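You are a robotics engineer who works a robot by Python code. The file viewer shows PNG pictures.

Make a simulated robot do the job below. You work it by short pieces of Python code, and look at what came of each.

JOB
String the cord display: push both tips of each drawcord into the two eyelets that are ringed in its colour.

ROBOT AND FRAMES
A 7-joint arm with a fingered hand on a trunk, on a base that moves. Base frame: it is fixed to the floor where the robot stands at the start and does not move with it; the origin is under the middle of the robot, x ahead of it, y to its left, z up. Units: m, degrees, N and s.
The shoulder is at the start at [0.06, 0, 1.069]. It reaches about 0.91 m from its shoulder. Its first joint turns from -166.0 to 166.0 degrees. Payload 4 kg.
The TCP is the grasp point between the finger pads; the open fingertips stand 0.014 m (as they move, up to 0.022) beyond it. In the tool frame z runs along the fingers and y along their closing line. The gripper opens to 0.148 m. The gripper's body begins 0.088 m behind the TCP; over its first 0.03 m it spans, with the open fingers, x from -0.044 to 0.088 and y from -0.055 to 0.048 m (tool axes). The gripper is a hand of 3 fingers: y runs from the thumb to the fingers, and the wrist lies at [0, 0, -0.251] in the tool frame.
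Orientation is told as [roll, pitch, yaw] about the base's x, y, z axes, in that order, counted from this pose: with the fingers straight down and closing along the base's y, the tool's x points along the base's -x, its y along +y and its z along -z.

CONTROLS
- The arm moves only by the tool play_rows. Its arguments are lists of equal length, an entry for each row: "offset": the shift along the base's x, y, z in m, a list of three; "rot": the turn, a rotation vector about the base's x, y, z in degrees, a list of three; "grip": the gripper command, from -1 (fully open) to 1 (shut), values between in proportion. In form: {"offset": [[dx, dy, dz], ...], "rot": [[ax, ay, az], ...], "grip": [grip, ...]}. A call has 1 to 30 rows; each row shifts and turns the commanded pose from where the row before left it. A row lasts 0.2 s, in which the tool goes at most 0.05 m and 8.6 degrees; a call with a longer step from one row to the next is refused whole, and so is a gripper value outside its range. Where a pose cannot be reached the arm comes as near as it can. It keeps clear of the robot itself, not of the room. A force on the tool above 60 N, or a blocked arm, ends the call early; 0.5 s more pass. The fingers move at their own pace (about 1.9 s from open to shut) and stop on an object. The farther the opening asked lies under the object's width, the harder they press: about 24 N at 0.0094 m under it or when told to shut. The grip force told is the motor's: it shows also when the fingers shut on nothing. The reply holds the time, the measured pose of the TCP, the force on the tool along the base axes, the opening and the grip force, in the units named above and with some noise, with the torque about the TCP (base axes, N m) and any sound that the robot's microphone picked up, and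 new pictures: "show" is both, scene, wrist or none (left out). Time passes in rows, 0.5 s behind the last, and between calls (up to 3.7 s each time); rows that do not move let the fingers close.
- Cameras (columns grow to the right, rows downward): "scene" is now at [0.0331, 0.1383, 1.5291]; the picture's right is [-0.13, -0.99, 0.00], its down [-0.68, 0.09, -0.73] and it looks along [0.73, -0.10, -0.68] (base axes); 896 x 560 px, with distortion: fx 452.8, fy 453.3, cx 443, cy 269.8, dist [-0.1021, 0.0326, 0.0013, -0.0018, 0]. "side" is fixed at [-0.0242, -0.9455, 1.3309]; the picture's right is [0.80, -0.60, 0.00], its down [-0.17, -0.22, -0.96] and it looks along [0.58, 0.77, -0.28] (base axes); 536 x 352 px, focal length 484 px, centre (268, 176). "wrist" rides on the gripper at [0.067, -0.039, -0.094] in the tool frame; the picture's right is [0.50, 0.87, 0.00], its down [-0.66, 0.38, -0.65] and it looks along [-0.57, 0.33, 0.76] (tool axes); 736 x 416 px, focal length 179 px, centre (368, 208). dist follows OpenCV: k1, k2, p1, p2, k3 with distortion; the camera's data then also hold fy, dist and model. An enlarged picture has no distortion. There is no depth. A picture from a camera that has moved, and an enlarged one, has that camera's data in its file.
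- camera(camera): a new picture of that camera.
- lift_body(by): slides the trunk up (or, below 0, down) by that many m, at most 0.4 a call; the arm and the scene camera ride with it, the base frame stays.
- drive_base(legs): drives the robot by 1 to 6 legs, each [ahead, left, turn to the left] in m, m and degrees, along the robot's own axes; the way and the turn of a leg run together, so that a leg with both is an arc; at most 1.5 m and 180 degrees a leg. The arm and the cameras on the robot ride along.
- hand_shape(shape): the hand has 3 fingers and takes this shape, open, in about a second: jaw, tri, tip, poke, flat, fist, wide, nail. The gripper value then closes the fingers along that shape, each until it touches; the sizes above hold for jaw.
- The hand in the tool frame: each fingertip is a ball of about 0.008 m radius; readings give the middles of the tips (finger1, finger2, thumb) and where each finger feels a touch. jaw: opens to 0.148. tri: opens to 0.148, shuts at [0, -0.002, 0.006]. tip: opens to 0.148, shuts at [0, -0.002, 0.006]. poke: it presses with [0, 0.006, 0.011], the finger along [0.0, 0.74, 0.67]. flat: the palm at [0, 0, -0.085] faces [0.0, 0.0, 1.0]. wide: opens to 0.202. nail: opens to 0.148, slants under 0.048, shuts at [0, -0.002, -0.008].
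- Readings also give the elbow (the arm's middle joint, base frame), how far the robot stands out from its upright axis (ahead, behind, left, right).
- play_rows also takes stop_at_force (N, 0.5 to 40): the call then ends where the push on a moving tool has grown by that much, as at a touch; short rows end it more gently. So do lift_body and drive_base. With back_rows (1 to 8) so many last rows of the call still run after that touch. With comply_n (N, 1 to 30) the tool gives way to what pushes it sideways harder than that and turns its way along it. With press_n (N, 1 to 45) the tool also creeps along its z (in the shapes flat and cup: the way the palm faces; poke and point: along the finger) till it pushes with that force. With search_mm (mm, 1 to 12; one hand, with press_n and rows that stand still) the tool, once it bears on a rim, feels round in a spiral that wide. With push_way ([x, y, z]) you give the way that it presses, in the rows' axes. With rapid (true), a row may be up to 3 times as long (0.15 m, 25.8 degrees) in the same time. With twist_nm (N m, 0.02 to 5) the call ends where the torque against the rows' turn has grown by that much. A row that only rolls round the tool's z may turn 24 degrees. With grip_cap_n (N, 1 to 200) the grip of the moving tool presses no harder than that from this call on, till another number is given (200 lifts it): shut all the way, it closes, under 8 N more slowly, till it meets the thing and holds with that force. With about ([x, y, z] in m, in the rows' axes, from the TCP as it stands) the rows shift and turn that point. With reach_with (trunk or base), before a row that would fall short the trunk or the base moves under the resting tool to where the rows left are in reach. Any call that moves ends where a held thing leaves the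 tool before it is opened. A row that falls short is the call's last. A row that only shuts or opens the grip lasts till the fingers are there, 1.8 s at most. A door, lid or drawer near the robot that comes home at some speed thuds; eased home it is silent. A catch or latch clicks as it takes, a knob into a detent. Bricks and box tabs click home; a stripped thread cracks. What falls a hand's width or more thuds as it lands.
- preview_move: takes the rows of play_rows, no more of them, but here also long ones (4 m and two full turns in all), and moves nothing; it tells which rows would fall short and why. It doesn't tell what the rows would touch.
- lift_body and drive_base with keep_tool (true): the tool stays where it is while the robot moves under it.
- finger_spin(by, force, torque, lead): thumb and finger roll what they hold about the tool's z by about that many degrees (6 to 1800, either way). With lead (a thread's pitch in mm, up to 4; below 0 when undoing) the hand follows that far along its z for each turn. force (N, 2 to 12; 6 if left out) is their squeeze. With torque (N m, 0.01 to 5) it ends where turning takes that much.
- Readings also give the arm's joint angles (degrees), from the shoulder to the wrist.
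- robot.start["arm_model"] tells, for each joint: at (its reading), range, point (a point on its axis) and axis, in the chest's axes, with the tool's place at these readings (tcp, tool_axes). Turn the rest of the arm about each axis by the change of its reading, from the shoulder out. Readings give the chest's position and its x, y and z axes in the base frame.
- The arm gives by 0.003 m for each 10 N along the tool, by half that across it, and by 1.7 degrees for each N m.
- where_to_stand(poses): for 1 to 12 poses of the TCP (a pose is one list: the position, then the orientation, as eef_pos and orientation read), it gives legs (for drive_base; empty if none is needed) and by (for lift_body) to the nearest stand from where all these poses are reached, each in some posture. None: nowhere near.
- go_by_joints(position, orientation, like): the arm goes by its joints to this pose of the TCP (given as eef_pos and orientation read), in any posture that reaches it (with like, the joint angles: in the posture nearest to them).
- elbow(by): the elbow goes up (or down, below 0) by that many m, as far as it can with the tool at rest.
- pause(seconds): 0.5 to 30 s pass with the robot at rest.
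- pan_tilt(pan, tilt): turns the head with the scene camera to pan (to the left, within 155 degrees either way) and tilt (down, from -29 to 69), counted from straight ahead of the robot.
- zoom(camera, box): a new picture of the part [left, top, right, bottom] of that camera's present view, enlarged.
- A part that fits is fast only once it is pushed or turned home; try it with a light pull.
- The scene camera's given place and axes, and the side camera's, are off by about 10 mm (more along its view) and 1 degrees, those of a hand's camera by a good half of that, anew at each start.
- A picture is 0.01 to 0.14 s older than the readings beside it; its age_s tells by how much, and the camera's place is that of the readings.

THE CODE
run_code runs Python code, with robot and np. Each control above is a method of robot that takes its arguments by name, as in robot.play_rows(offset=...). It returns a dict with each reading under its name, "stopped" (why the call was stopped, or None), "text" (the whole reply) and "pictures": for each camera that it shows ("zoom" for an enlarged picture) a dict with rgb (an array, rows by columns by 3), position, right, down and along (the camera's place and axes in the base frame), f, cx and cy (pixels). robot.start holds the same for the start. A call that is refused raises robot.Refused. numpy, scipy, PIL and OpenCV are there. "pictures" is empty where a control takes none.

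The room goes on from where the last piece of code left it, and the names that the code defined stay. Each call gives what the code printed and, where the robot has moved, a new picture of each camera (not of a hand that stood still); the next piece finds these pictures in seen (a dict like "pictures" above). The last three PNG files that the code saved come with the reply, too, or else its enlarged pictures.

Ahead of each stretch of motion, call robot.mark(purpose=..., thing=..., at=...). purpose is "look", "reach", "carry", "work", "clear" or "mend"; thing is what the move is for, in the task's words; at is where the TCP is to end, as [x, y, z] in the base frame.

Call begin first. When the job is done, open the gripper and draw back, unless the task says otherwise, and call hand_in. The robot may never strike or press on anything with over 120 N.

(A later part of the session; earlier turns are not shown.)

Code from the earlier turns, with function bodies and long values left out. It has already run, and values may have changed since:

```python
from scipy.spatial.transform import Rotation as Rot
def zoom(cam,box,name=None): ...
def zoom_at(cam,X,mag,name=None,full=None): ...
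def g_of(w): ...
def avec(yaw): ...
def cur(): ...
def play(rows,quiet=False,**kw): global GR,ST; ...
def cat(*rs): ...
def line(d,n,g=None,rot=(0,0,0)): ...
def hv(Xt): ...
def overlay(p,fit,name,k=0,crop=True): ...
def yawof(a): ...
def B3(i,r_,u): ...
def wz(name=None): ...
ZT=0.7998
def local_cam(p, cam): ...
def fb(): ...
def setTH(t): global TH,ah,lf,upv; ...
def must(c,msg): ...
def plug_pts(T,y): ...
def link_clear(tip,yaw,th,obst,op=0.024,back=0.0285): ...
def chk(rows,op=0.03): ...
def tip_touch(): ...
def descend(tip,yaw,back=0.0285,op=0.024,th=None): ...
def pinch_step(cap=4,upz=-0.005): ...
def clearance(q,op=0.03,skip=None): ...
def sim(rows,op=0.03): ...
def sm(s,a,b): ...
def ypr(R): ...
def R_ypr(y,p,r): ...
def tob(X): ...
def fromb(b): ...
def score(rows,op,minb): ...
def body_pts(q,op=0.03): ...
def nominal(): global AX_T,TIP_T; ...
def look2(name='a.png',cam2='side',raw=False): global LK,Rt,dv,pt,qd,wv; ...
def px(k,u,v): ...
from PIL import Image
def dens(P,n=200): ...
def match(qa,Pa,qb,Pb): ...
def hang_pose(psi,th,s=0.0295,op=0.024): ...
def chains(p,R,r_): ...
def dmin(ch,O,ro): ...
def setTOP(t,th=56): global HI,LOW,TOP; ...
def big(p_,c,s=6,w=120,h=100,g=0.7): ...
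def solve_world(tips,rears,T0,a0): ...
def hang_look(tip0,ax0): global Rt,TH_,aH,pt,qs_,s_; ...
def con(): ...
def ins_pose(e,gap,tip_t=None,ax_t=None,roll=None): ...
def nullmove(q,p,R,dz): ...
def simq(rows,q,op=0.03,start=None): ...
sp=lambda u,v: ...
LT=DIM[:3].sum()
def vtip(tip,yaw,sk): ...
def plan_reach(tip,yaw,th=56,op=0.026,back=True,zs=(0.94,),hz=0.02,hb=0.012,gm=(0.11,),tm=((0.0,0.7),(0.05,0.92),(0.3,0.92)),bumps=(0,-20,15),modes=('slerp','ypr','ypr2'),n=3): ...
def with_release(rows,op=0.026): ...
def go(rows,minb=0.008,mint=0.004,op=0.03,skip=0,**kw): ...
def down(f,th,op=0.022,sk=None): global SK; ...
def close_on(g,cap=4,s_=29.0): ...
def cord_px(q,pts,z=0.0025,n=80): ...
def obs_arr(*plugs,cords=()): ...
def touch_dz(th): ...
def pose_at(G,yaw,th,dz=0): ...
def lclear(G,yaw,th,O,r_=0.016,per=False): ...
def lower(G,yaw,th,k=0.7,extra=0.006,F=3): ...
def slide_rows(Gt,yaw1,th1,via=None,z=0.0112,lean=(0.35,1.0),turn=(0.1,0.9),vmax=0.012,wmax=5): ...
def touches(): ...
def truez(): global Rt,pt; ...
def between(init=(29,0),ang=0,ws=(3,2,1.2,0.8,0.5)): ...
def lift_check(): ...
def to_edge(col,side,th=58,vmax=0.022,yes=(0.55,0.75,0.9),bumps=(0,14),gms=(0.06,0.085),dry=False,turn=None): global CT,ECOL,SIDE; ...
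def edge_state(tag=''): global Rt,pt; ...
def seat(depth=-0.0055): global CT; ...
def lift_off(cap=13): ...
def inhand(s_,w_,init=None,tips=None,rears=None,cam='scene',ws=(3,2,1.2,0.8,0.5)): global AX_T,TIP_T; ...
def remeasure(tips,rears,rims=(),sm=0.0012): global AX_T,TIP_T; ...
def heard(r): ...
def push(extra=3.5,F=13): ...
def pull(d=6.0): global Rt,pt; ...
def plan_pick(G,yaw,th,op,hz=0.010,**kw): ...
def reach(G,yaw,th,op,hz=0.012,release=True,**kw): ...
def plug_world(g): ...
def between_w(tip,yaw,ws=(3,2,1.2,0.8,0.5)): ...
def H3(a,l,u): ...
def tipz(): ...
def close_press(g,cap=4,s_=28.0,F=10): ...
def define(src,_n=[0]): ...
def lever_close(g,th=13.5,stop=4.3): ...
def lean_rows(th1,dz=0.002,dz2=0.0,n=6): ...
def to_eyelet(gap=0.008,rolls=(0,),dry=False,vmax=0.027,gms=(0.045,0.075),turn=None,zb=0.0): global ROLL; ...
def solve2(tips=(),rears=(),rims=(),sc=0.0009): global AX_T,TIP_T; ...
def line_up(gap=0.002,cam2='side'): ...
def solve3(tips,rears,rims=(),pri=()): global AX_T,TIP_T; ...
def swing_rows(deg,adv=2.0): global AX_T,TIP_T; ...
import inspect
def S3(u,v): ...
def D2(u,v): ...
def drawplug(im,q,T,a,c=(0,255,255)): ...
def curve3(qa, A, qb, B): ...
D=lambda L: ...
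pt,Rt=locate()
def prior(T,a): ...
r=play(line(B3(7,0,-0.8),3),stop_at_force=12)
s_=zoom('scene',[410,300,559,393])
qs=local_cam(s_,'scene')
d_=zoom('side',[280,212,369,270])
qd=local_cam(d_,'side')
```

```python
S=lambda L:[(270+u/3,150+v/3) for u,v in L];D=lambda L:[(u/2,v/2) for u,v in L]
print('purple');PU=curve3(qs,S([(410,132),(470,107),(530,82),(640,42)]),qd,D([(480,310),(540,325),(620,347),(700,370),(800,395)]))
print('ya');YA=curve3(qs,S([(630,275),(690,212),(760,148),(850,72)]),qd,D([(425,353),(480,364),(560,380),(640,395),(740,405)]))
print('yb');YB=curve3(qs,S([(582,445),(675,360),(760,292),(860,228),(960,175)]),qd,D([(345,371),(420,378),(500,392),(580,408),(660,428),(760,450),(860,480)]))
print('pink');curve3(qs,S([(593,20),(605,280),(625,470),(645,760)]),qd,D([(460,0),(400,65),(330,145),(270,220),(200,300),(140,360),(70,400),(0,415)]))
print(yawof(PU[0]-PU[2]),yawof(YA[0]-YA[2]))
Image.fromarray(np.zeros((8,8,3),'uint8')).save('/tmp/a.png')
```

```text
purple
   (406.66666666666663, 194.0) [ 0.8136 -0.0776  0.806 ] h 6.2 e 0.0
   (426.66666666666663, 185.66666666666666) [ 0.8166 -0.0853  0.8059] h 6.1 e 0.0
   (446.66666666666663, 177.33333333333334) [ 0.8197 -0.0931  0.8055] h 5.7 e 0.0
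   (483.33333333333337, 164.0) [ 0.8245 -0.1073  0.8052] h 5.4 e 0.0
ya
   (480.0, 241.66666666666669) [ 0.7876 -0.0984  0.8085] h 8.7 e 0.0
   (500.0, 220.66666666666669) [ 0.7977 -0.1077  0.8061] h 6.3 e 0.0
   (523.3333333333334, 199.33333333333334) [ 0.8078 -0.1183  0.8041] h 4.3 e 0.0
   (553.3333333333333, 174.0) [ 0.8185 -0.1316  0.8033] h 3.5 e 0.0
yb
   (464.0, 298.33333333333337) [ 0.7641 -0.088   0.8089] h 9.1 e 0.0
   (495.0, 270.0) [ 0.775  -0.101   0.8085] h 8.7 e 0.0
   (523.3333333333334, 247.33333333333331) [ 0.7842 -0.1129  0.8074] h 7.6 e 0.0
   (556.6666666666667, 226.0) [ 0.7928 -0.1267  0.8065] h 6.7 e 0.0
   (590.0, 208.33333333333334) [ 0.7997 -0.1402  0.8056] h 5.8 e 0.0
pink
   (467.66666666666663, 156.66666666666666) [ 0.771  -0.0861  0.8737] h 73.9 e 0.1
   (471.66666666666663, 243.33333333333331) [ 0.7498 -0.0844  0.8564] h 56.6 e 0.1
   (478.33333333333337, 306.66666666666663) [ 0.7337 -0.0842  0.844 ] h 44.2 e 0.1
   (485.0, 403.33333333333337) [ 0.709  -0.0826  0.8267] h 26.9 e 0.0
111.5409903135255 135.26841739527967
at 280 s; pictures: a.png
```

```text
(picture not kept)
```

```python
COL='purple';G=np.array([0.8168,-0.0878])
for yw in (111,100):
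    rows,pg=plan_pick(G,yw,42,0.016,hz=0.014,back=True,n=2,zs=(0.93,),gm=(0.11,))
    o=chk(with_release(rows,0.018),0.018)
p,R=cur()
for o_,w in zip(rows['offset'],rows['rot']):
    p=p+o_;R=Rot.from_rotvec(w,degrees=True).as_matrix()@R;print(p.round(3),ypr(R).round())
```

```text
plan 51.7 ('slerp', 0.93, 0.11, 0.05, 0.92, 0) [  15.   78.   -2.   33. -145.  -96.  109.] 16 24.0 [0.012 0.015]
  plan 50.8 ('slerp', 0.93, 0.11, 0.3, 0.92, 0) [  15.   78.   -4.   33. -143.  -96.  108.] 17 24.0 [0.012 0.015]
  rows 17 clear board 0.012 table 0.014 ik True min|q6| 19 end [15, 78, -2, 33, -145, -96, 109]
  plan 55.0 ('ypr', 0.93, 0.11, 0.05, 0.92, 15) [  12.   70.  -12.   51. -133.  -86.  107.] 16 29.0 [0.02  0.015]
  plan 54.9 ('ypr', 0.93, 0.11, 0.0, 0.7, 15) [  13.   70.  -10.   51. -134.  -86.  107.] 16 29.0 [0.02  0.015]
  rows 17 clear board 0.019 table 0.014 ik True min|q6| 19 end [12, 70, -12, 51, -133, -86, 107]
[ 0.851 -0.09   0.94 ] [8. 8. 1.]
[ 0.821 -0.091  0.94 ] [14. 11.  1.]
[ 0.81 -0.09  0.94] [21. 13.  1.]
[ 0.806 -0.089  0.94 ] [28. 16.  1.]
[ 0.805 -0.088  0.94 ] [36. 17.  0.]
[ 0.805 -0.087  0.94 ] [43. 18.  0.]
[ 0.804 -0.086  0.94 ] [51. 19.  1.]
[ 0.804 -0.086  0.94 ] [58. 17.  1.]
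[ 0.804 -0.085  0.939] [65. 16.  1.]
[ 0.804 -0.084  0.939] [73. 14.  0.]
[ 0.805 -0.083  0.935] [80. 11.  1.]
[ 0.807 -0.083  0.926] [86.  8.  0.]
[ 0.809 -0.082  0.914] [93.  4.  0.]
[ 0.813 -0.082  0.889] [99.  0.  0.]
[ 0.816 -0.083  0.851] [100.   0.   0.]
[ 0.816 -0.086  0.834] [100.   0.   0.]
at 280 s; pictures: none, as the robot has not moved
```

```python
define('''
def wp(x,y,z,yaw,th=42):
    R=toolR(yaw,th,TOP);return (np.array([x,y,z])-R@pinch_t(),R)
''')
define('''
def leave(wps,op=0.014,op0=0.02,back=(-14,0,12),dry=False,thing=None,minb=0.004,vmax=0.04,**kw):
    # open, back off the tip that is in, and go on by the waypoints
    p,R=cur();rows=mkrows([(p+B3(*back),R)]+wps,vmax=vmax,wmax=8);N=len(rows['grip']);rows['grip']=[g_of(op0)]*(N-3)+[g_of(op)]*3
    rows=cat(line(B3(0.5,0,0),1,g_of(op0)),rows)
    if dry:
        o,Q=sim(rows,op0);print('  rows',len(o),'board %.3f table %.3f'%tuple(o[:,:2].min(0)),'ik',o[:,2].all(),'q6 %.0f'%np.abs(Q[:,5]).min(),'margin %.0f'%np.minimum(Q-QR[:,0],QR[:,1]-Q).min(),'step %.0f'%np.abs(np.diff(Q,axis=0)).max(),Q[-1].round());return rows
    robot.mark(purpose='reach',thing=thing or COL+' drawcord, just behind its tip',at=wps[-1][0].tolist())
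    go(rows,minb=minb,op=op0,skip=1,grip_cap_n=5,**kw);truez()
''')
setTH(42)
W_=[wp(0.825,-0.125,0.935,35,46),wp(0.815,-0.15,0.89,70,46),wp(0.82,-0.125,0.845,97,43),wp(*G,ZT+0.026,103)]
rows=leave(W_,dry=True)
```

```text
rows 15 board 0.017 table 0.015 ik True q6 19 margin 17 step 22 [  18.   71.    3.   47. -147.  -86.  111.]
at 280 s; pictures: none, as the robot has not moved
```

```python
leave(W_);E=('U',8)
w_=wz('/tmp/a.png');d_=zoom_at('side',np.r_[G,ZT+0.015],6,'/tmp/b.png');print([hv(Rt.T@(x-pt)) for x in PU[:3]])
```

```text
rows 15 clear board 0.017 table 0.015 ik True min|q6| 19 end [18, 71, 3, 47, -147, -86, 111]
t 284.1 tcp [0.817, -0.0876, 0.8328] F [-0.1, 0.1, 0.5] grip 0.0132 0.0 q [16, 72, -3, 46, -142, -87, 109]
  true z of tips [38.6, 23.3, 24.7] contacts [] cmd-true [0.1 2.5 2.5]
[array([ 13.1,   0.6, -17.3]), array([  4.9,  -0.6, -17.4]), array([ -3.3,  -1.9, -17.7])]
at 284 s; pictures: scene, wrist, side, a.png, b.png
```

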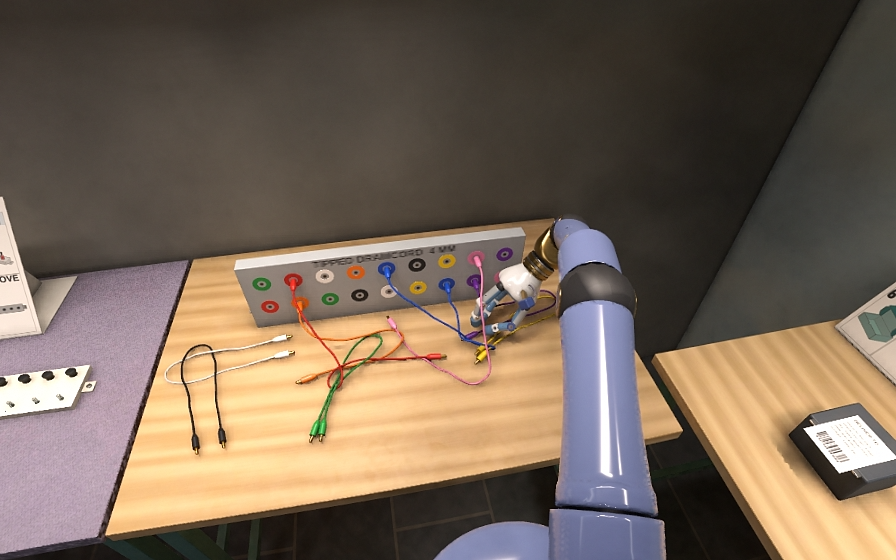

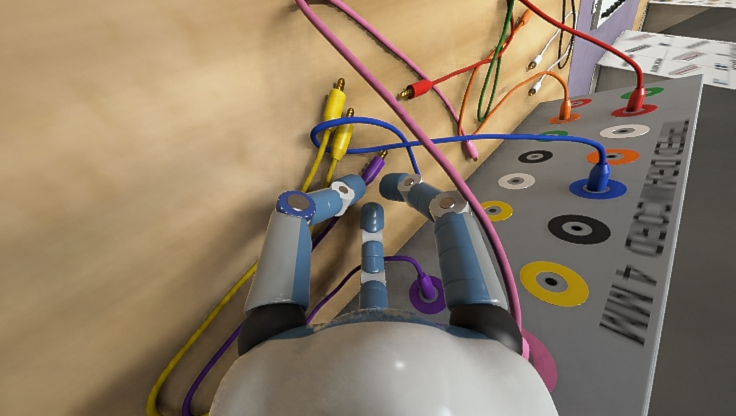

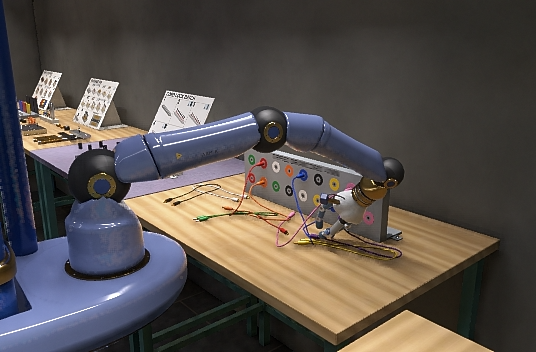

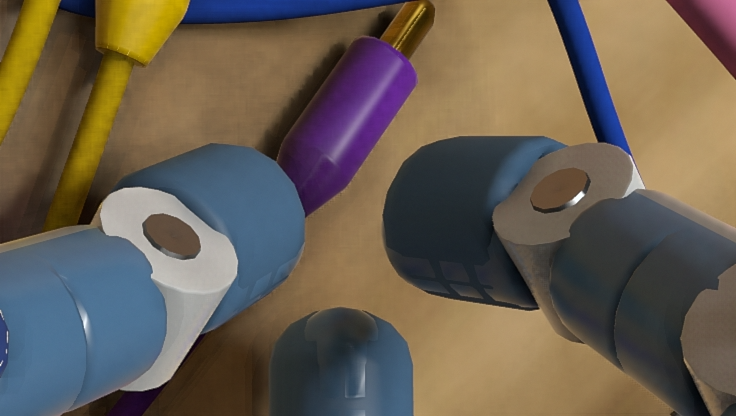

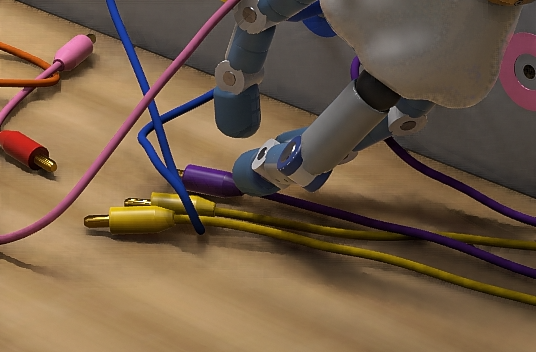

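```python
define('''
def cord_pinch(rear,a,h=6.0,back=11.0,cap=10,op=0.011):
    # rear: world point of the tip's rear end as seen now; a: direction of the cord there
    P=hv(Rt.T@(rear-a*back/1000-pt));z0=tipz();zo=max(8.2,h+0.3);zc=max(6.3,h-0.7);print('  cord at',P,'tips at %.1f'%z0)
    n1=max(1,int(np.ceil((z0-zo-6)/6)))
    rows=cat(line(H3(P[0]-2.5,P[1],-(z0-zo-6)),n1,g_of(op+0.001)),line([0,0,-0.006],2,g_of(op)),line([0,0,-(zo-zc)/1000],1,g_of(0.006)),line([0,0,0],1,1.0))
    play(rows,grip_cap_n=cap);con();truez();wz('/tmp/a.png')
''')
g=between_w(PU[0]+LT*avec(111),111);rear=pt+Rt@(g['T']-LT*g['a']);print(rear,hv(g['T']-LT*g['a']),yawof(Rt@g['a']));overlay(g['q'],g,'/tmp/b.png')
must(np.linalg.norm(rear[:2]-PU[0][:2])<0.003,'fit')
cord_pinch(rear,Rt@g['a'],h=6.3)
```

```text
tip [ 54.5   7.4 -17.9] at 27 [ 28.    2.4 -17.9] yaw 10.6 pitch -0.0 114 72 
[ 0.8135 -0.0749  0.8054] [ 15.8   0.1 -17.9] 113.64832243413798
  cord at [  5.   -1.9 -17.9] tips at 23.9
t 286.0 tcp [0.8184, -0.0845, 0.8157] F [-0.1, 0.3, 0.1] grip 0.0074 4.8 q [16, 74, -3, 46, -141, -86, 109]
  centres [[10.3, 1.2, 11.9], [1.4, -6.2, 3.3], [1.6, 7.7, 3.2]] contacts []
  true z of tips [19.6, 11.0, 10.9] contacts [] cmd-true [0.1 1.8 0.7]
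at 286 s; pictures: scene, wrist, side, b.png, a.png
```

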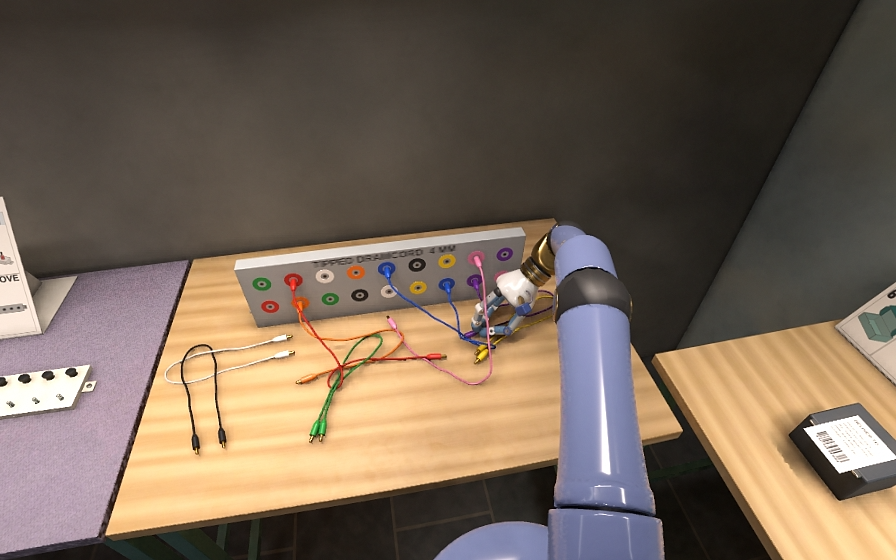

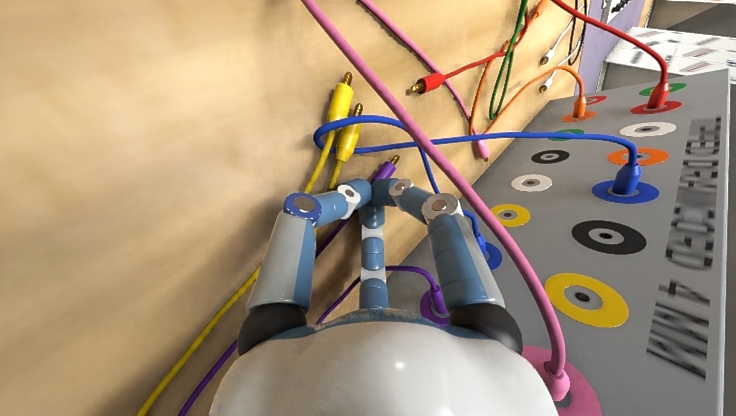

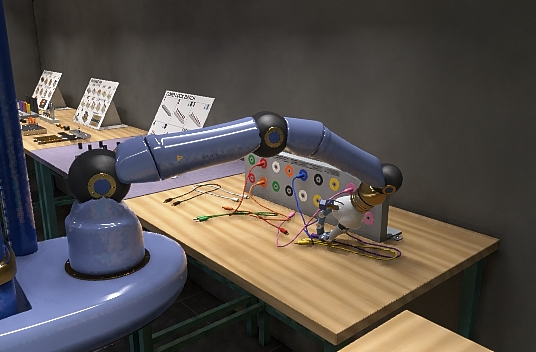

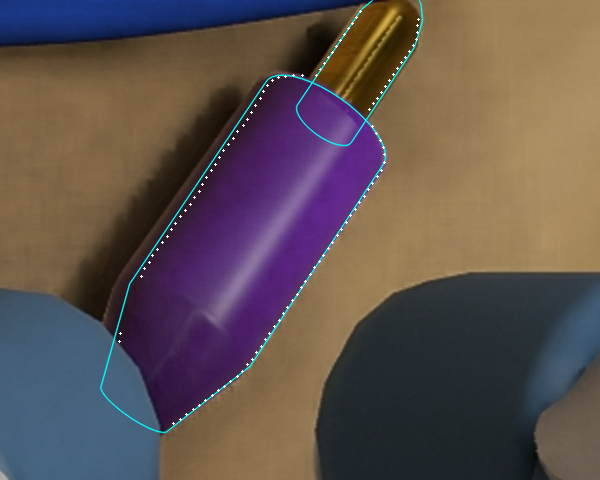

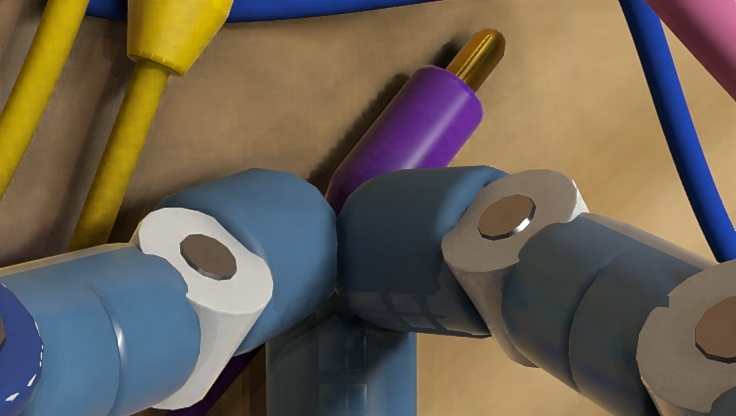

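```python
r=play(cat(line([0,0,0],1,g_of(0.011)),line([0,0,-0.0035],1,g_of(0.011)),line([0,0,-0.002],1,g_of(0.006)),line([0,0,-0.0007],1,1.0),line([0,0,0],1,1.0)),grip_cap_n=10);con();truez();w_=wz('/tmp/a.png');d_=zoom_at('side',np.r_[G,ZT+0.015],6,'/tmp/b.png')
```

```text
t 287.3 tcp [0.8172, -0.0836, 0.8162] F [-0.7, -0.1, 10.0] grip 0.0073 5.5 q [17, 74, -1, 45, -143, -86, 110]
  centres [[14.8, -0.1, 12.4], [2.5, -7.5, 4.9], [1.6, 6.8, 3.7]] contacts [[20.3, 1.7, 6.2], [4.1, 5.5, -5.5]]
  true z of tips [18.7, 11.1, 9.9] contacts [12.5, 0.7] cmd-true [ 0.2  2.2 -4. ]
at 287 s; pictures: scene, wrist, side, a.png, b.png
```

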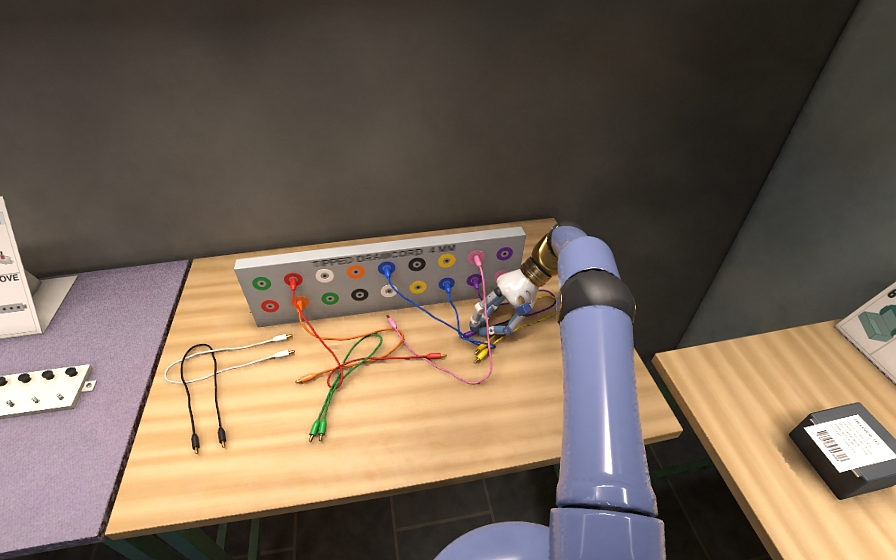

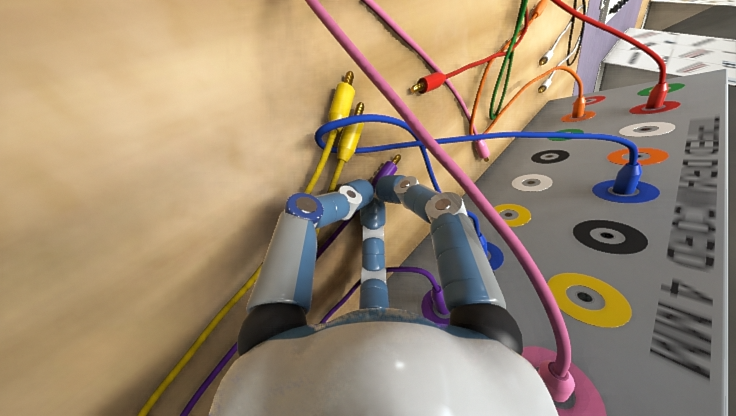

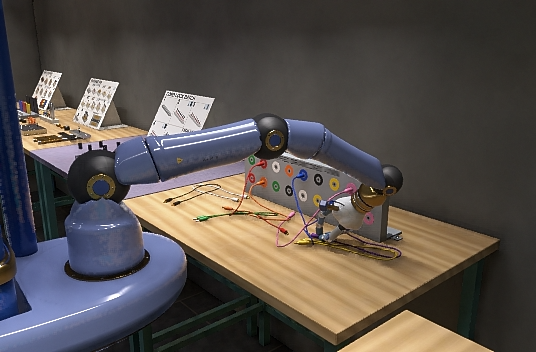

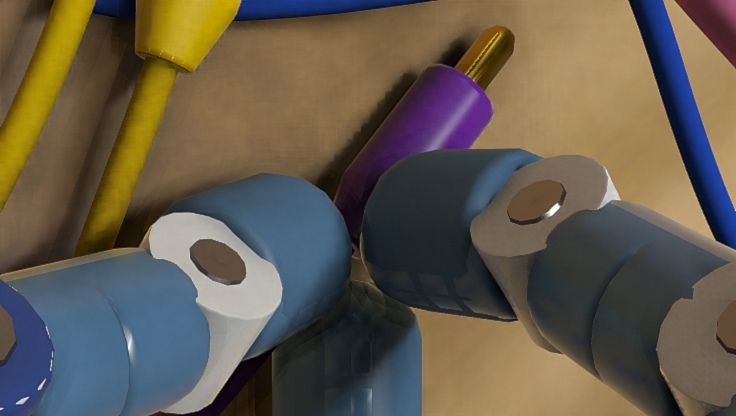

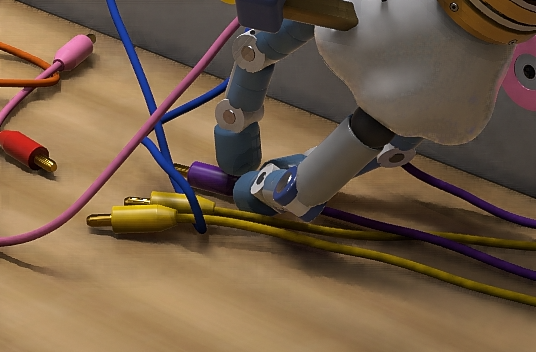

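```python
robot.mark(purpose='carry',thing='purple drawcord tip',at=(cur()[0]+H3(-8,0,16)).tolist())
r=play(cat(line(H3(-3,0,3),1),line(H3(-2,0,3),1),line(H3(-3,0,9),2)),grip_cap_n=10);con();truez();w_=wz('/tmp/a.png');d_=zoom_at('side',np.r_[G,ZT+0.015],6,'/tmp/b.png')
```

```text
t 288.4 tcp [0.819, -0.0903, 0.828] F [-0.1, 0.2, -0.4] grip 0.0057 4.5 q [16, 73, -4, 45, -141, -88, 109]
  centres [[11.5, -0.0, 11.6], [2.6, -7.0, 3.0], [1.8, 7.8, 3.7]] contacts []
  true z of tips [29.0, 20.4, 21.2] contacts [] cmd-true [ 1.2  0.5 -0.3]
at 289 s; pictures: scene, wrist, side, a.png, b.png
```

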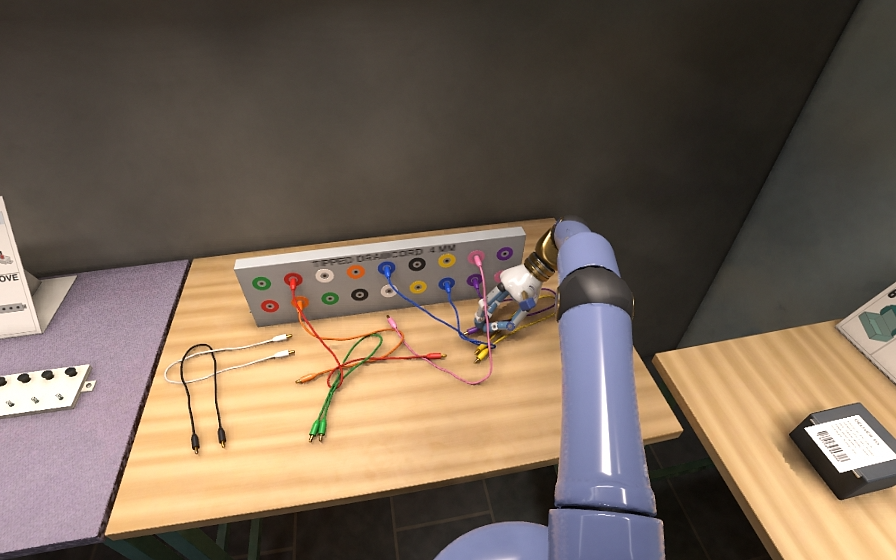

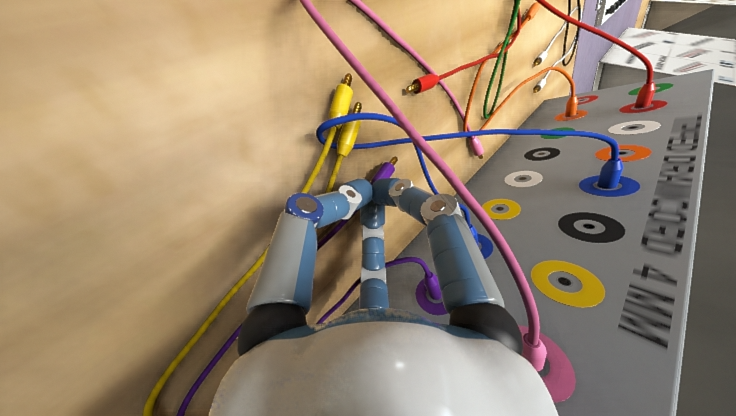

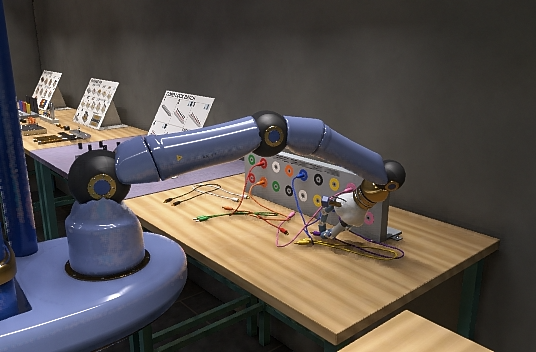

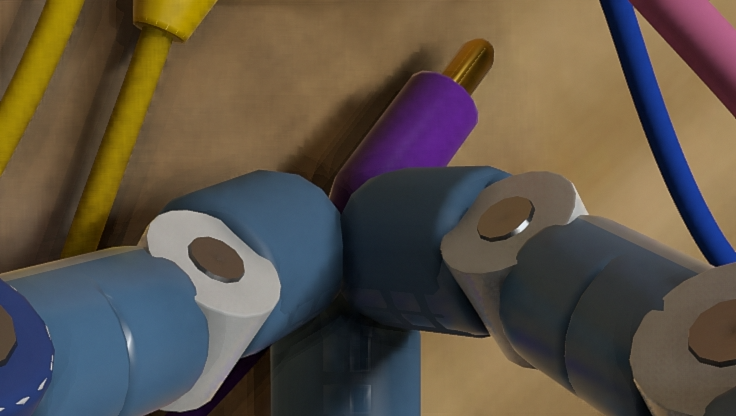

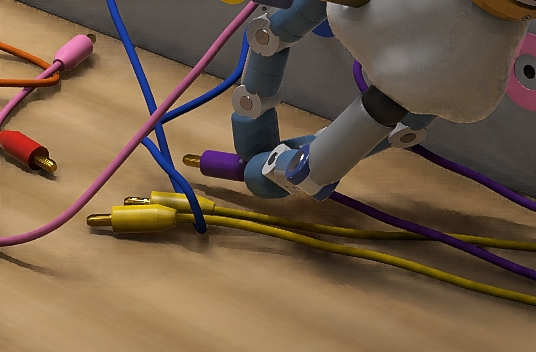

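```python
define('''
def hand_fit(w_,d_,tips,cam='side',ws=(2,1.2,0.8,0.5)):
    global LK
    LK=[(local_cam(d_,cam),np.array([0,0,1.])),(wworld(w_,(pt,Rt)),np.array([0,0,1.]))]
    refit([(0,*tips[0]),(1,tips[1][0]+600,tips[1][1])],ws=ws)
''')
define('''
def carry_by(wps,gap=0.012,roll=0,dry=False,vmax=0.03,cam2='side',**kw):
    global ROLL
    ROLL=roll;rows=mkrows(wps+[ins_pose(E,gap)],vmax=vmax,wmax=7.5)
    if dry:
        o,Q=sim(rows,0.006);print('  rows',len(o),'board %.3f table %.3f'%tuple(o[:,:2].min(0)),'ik',o[:,2].all(),'q6 %.0f'%np.abs(Q[:,5]).min(),'margin %.0f'%np.minimum(Q-QR[:,0],QR[:,1]-Q).min(),'step %.0f'%np.abs(np.diff(Q,axis=0)).max(),Q[-1].round())
        p,R=cur();g=[]
        for o_,w in zip(rows['offset'],rows['rot']):
            p=p+o_;R=Rot.from_rotvec(w,degrees=True).as_matrix()@R;g.append(tob(p+R@TIP_T)[0])
        print('  tip gap',np.round(np.array(g)*1000).astype(int));return rows
    robot.mark(purpose='carry',thing=COL+' drawcord tip',at=ins_pose(E,gap)[0].tolist())
    go(rows,minb=0.004,mint=-0.002,op=0.006,**kw);con();look2('/tmp/a.png',cam2)
''')
hand_fit(w_,d_,[(183,160),(487,45)])
W_=[wp(0.815,-0.128,0.84,90),wp(0.805,-0.155,0.885,55),wp(0.82,-0.153,0.92,20)]
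rows=carry_by(W_,dry=True)
```

```text
click [104.9 111.5 114. ] e 0.2 [-0.1634 -0.9651 -0.2046]
  hole-tip [105.5 110.1 113.3] axis [-0.2039 -0.9638 -0.1719] in hand [51.3  1.3 -6.4] [12.5 -0.4  0.3] 190 112
  rows 15 board 0.040 table 0.016 ik True q6 20 margin 23 step 23 [  4.  32. -10. 114. -37. -23.  91.]
  tip gap [103 101  98  94  91  87  82  76  69  62  54  46  34  19  12]
at 289 s; pictures: a.png
```

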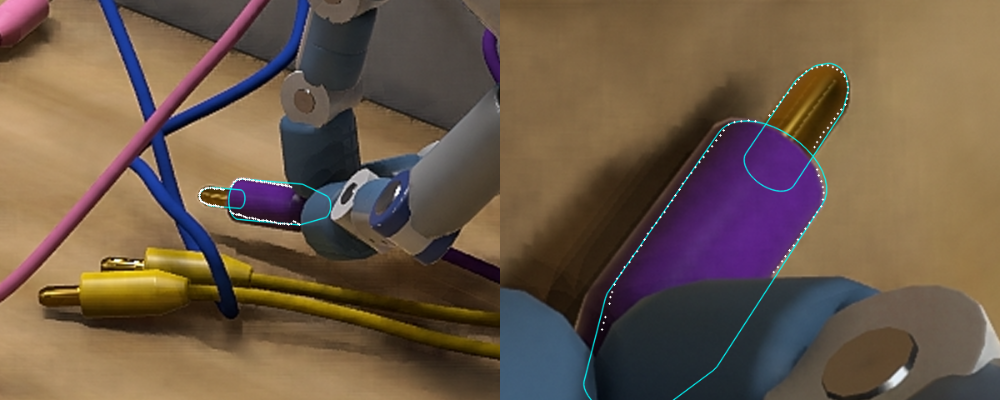

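```python
carry_by(W_,grip_cap_n=10);refit(name='/tmp/b.png',ws=(3,2,1.2,0.8,0.5))
```

```text
rows 15 clear board 0.040 table 0.016 ik True min|q6| 20 end [4, 32, -10, 114, -37, -23, 91]
t 292.3 tcp [0.8546, -0.1522, 0.9323] F [-0.4, -0.1, -0.5] grip 0.0037 3.8 q [3, 33, -12, 115, -38, -24, 93]
  centres [[11.0, 1.5, 10.7], [2.6, -6.0, 3.7], [3.4, 6.0, 3.6]] contacts []
hole - tip [11.7 -0.2 -0.9] axis [1.     0.0004 0.0056] cmd-true [-0.3 -0.2 -0.6]
  hole-tip [10.8  6.4 -1.4] axis [ 0.9938 -0.1108 -0.0073] in hand [51.9  8.  -6. ] [13.7  1.9  1.2] 83 69
at 293 s; pictures: scene, wrist, side, a.png, b.png
```

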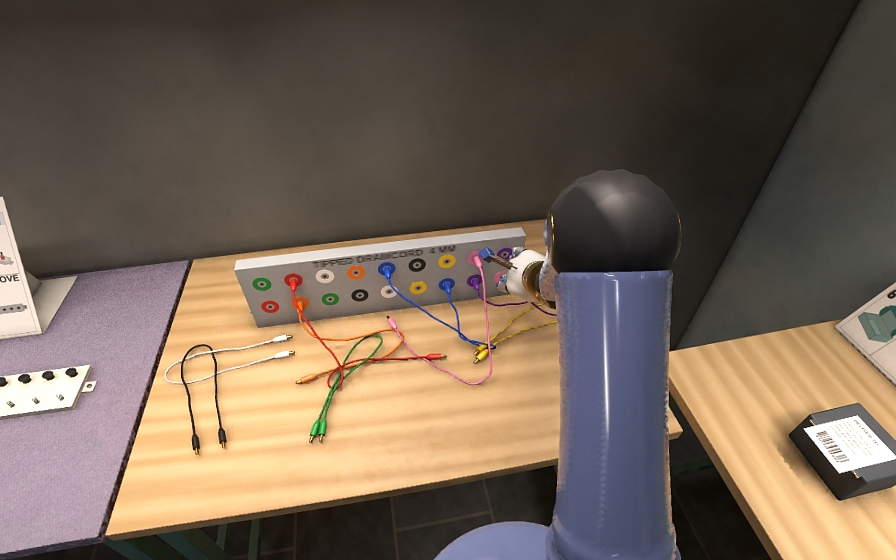

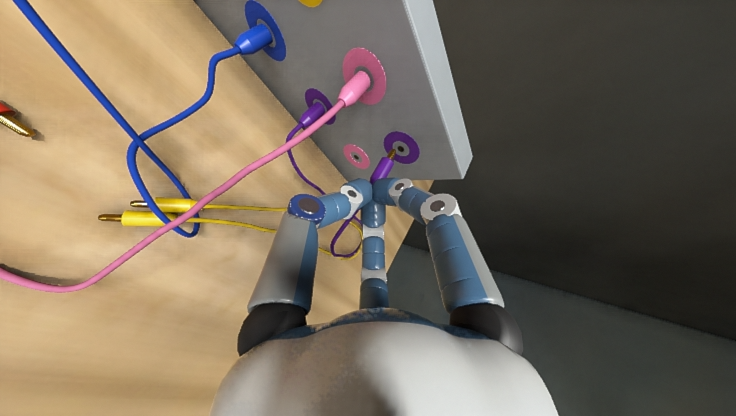

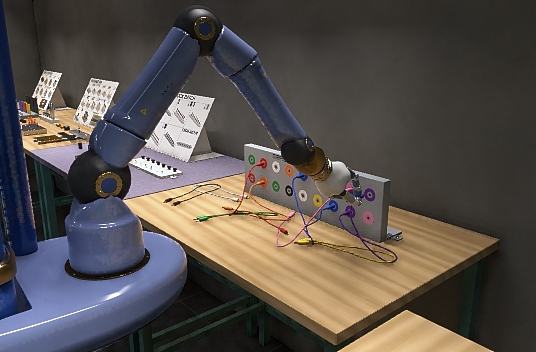

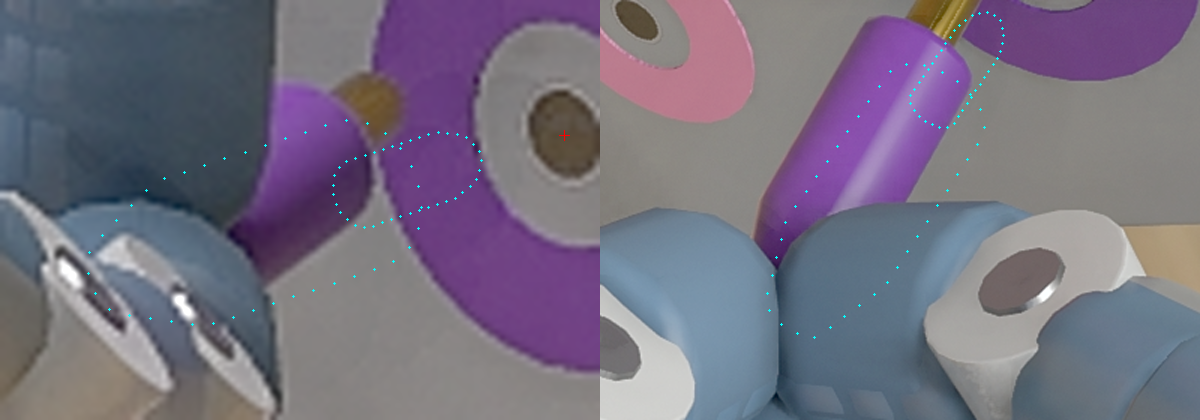

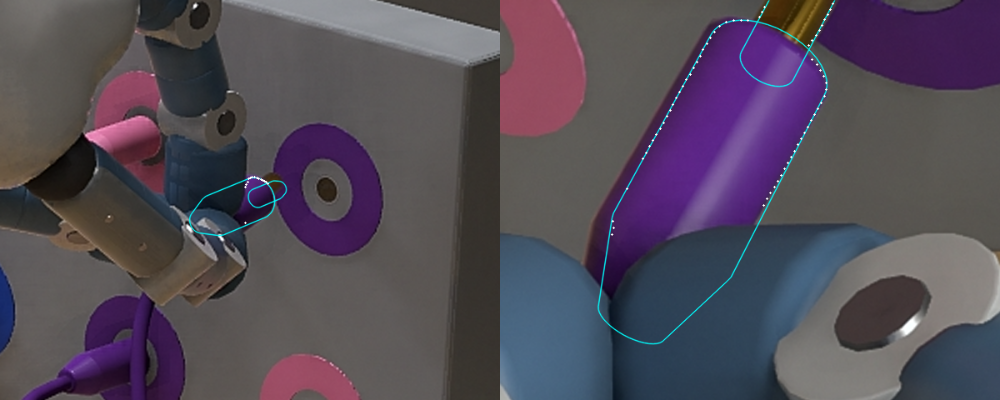

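```python
src=inspect.getsource(look2).replace("zoom('wrist',[320,155,443,225])","zoom('wrist',WB)").replace("(qd,dv,6,100,70)","(qd,dv,4.2,143,100)").replace("(qw,wv,1.5,400,280)","(qw,wv,1.2,500,350)");define(src);WB=[325,135,448,205]
look2('/tmp/a.png')
```

```text
hole - tip [10.8  6.4 -1.5] axis [ 0.9938 -0.1109 -0.0074] cmd-true [-0.3 -0.2 -0.6]
at 293 s; pictures: a.png
```

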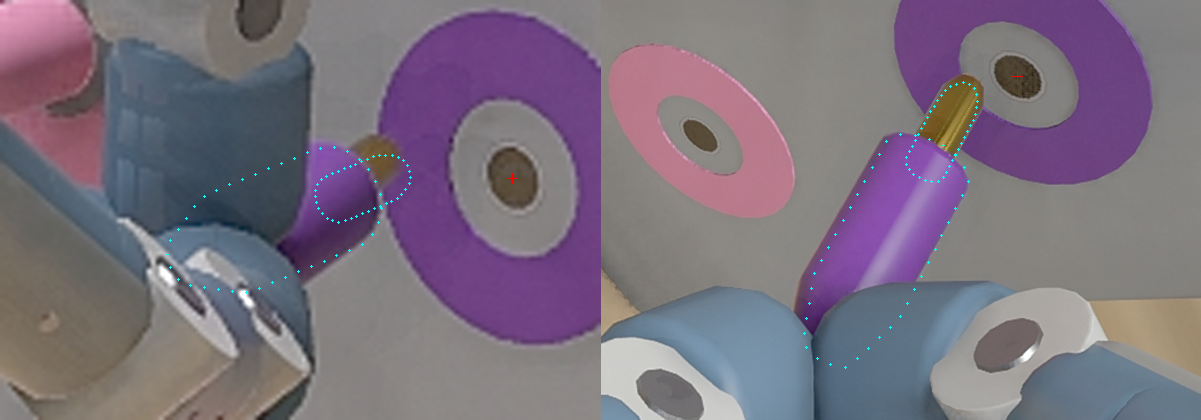

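```python
refit([(0,393,147),(1,970,80)],name='/tmp/b.png',ws=(1.5,1.0,0.7,0.5))
```

```text
click [10.9  7.8 -3.6] e 0.4 [ 0.9896 -0.1416  0.0263]
  hole-tip [11.   7.5 -2.9] axis [ 0.9841 -0.1553  0.0866] in hand [52.   9.  -4.6] [13.5  1.2 -1.1] 158 109
at 293 s; pictures: b.png
```

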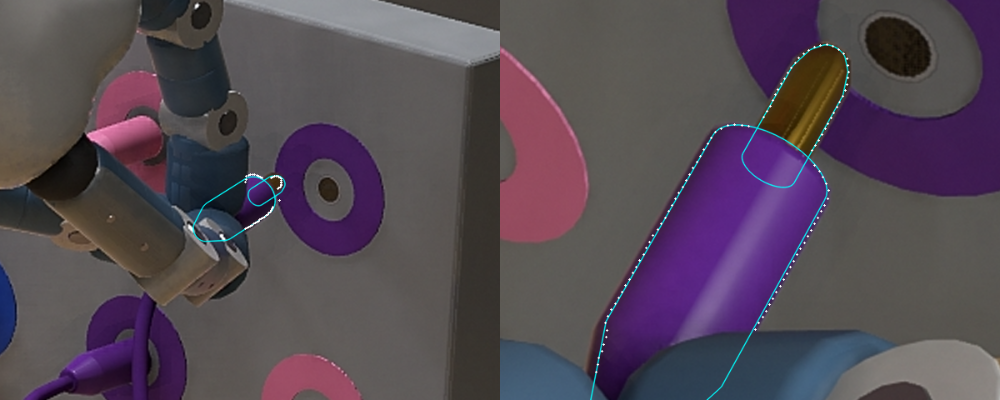

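```python
line_up(0.002);refit(name='/tmp/b.png',ws=(1.5,1.0,0.7,0.5))
```

```text
t 294.0 tcp [0.8636, -0.1503, 0.9335] F [0.5, -0.6, -0.1] grip 0.0029 4.4 q [-2, 33, -12, 110, -32, -10, 97]
  centres [[11.0, 1.5, 10.7], [2.6, -6.0, 3.7], [3.4, 6.0, 3.6]] contacts []
hole - tip [ 2.4 -0.3  0.4] axis [ 1.     -0.0011 -0.0057] cmd-true [ 0.1 -0.6 -0.6]
  hole-tip [ 2.6  0.5 -0.3] axis [ 0.9995 -0.0231  0.0193] in hand [51.7  9.9 -4. ] [13.3  1.2 -1.4] 150 108
at 294 s; pictures: scene, wrist, side, a.png, b.png
```

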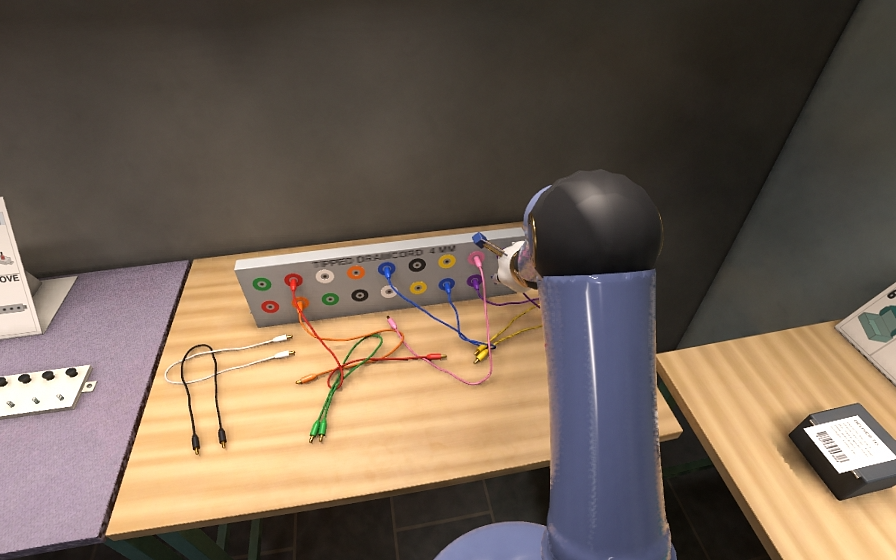

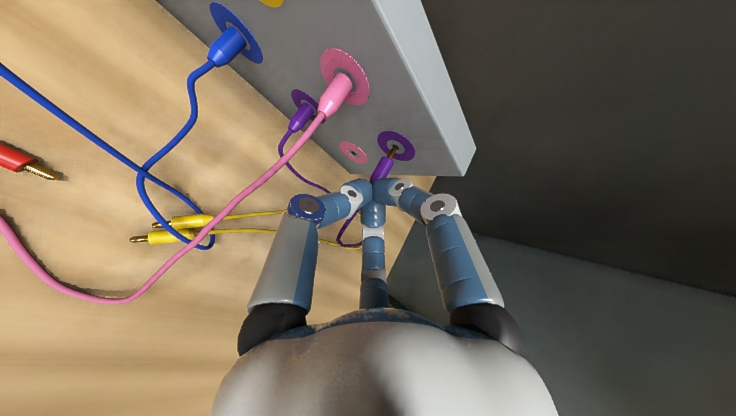

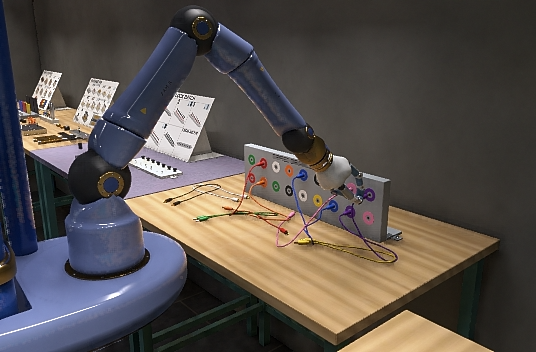

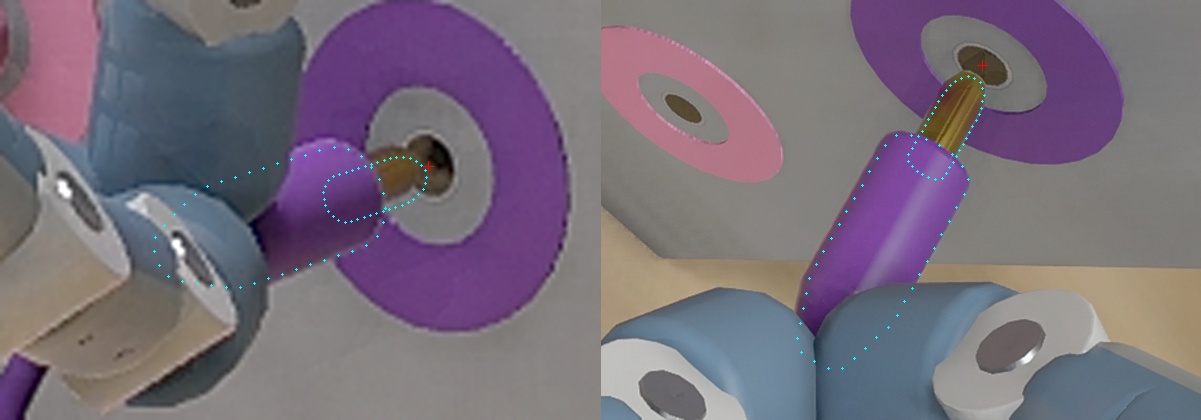

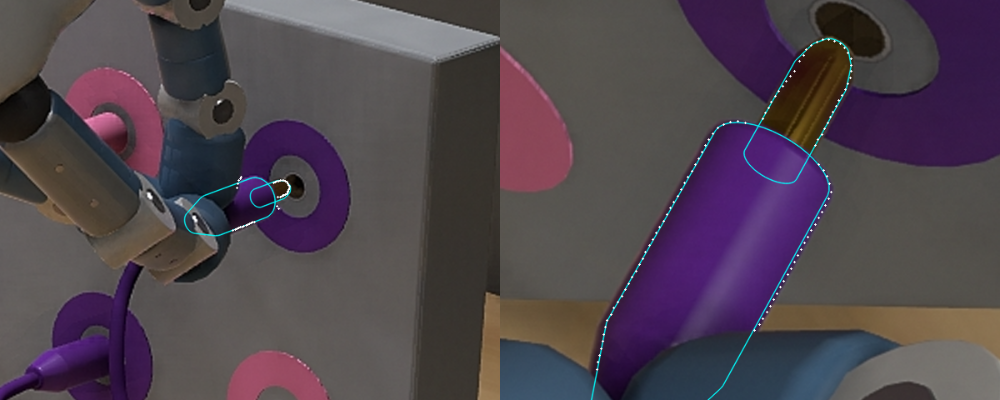

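```python
define('''
def drive_in(k=0.8,F=12,extra=4.5,cam2='side'):
    d=bv(eye(*E)-pt-Rt@TIP_T);robot.mark(purpose='work',thing=COL+' drawcord tip into its eyelet',at=(cur()[0]+B3(d[0]+12.4,d[1],d[2])).tolist())
    r=play(cat(line(B3(max(d[0]-1,0),d[1]*k,d[2]*k),1),line(B3(min(d[0],1)+6.5,0,0),3)),stop_at_force=5);print('  force',fb())
    if r['stopped'] or fb()[0]<-3.5:look2('/tmp/a.png',cam2);raise Halt('pin met something')
    r=play(line(B3(5.9+extra,0,0),4),stop_at_force=F);con();print('  force',fb(),heard(r));look2('/tmp/a.png',cam2);must(heard(r),'no snap')
''')
drive_in()
```

```text
t 295.4 tcp [0.8739, -0.1504, 0.9314] F [0.0, -0.4, 0.4] grip 0.0029 6.0 q [-1, 34, -11, 108, -32, -9, 97]
  force [-0.   0.4  0.4]
t 296.1 tcp [0.8738, -0.1504, 0.9312] F [-0.4, 0.2, -0.1] grip 0.0 3.7 q [-1, 34, -11, 108, -32, -9, 97] stopped in row 1: the held thing left the tool; the commanded pose is now the measured one
cmd [ 0.8735 -0.1499  0.9313]
  centres [[13.9, -0.3, 8.9], [4.8, -5.8, 1.9], [5.2, 6.0, 1.0]] contacts []
  force [-0.4 -0.2 -0.1] []
hole - tip [-7.1  0.8  1.9] axis [ 0.9995 -0.0238  0.0195] cmd-true [-0.7  0.9 -0.2]
Traceback (most recent call last):
  File "code251", line 8, in <module>
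    drive_in()
    ~~~~~~~~^^
  File "code76", line 35, in must
    if not c: raise Halt(msg)
              ^^^^^^^^^^^^^^^
Halt: no snap
at 296 s; pictures: scene, wrist, side, a.png
```

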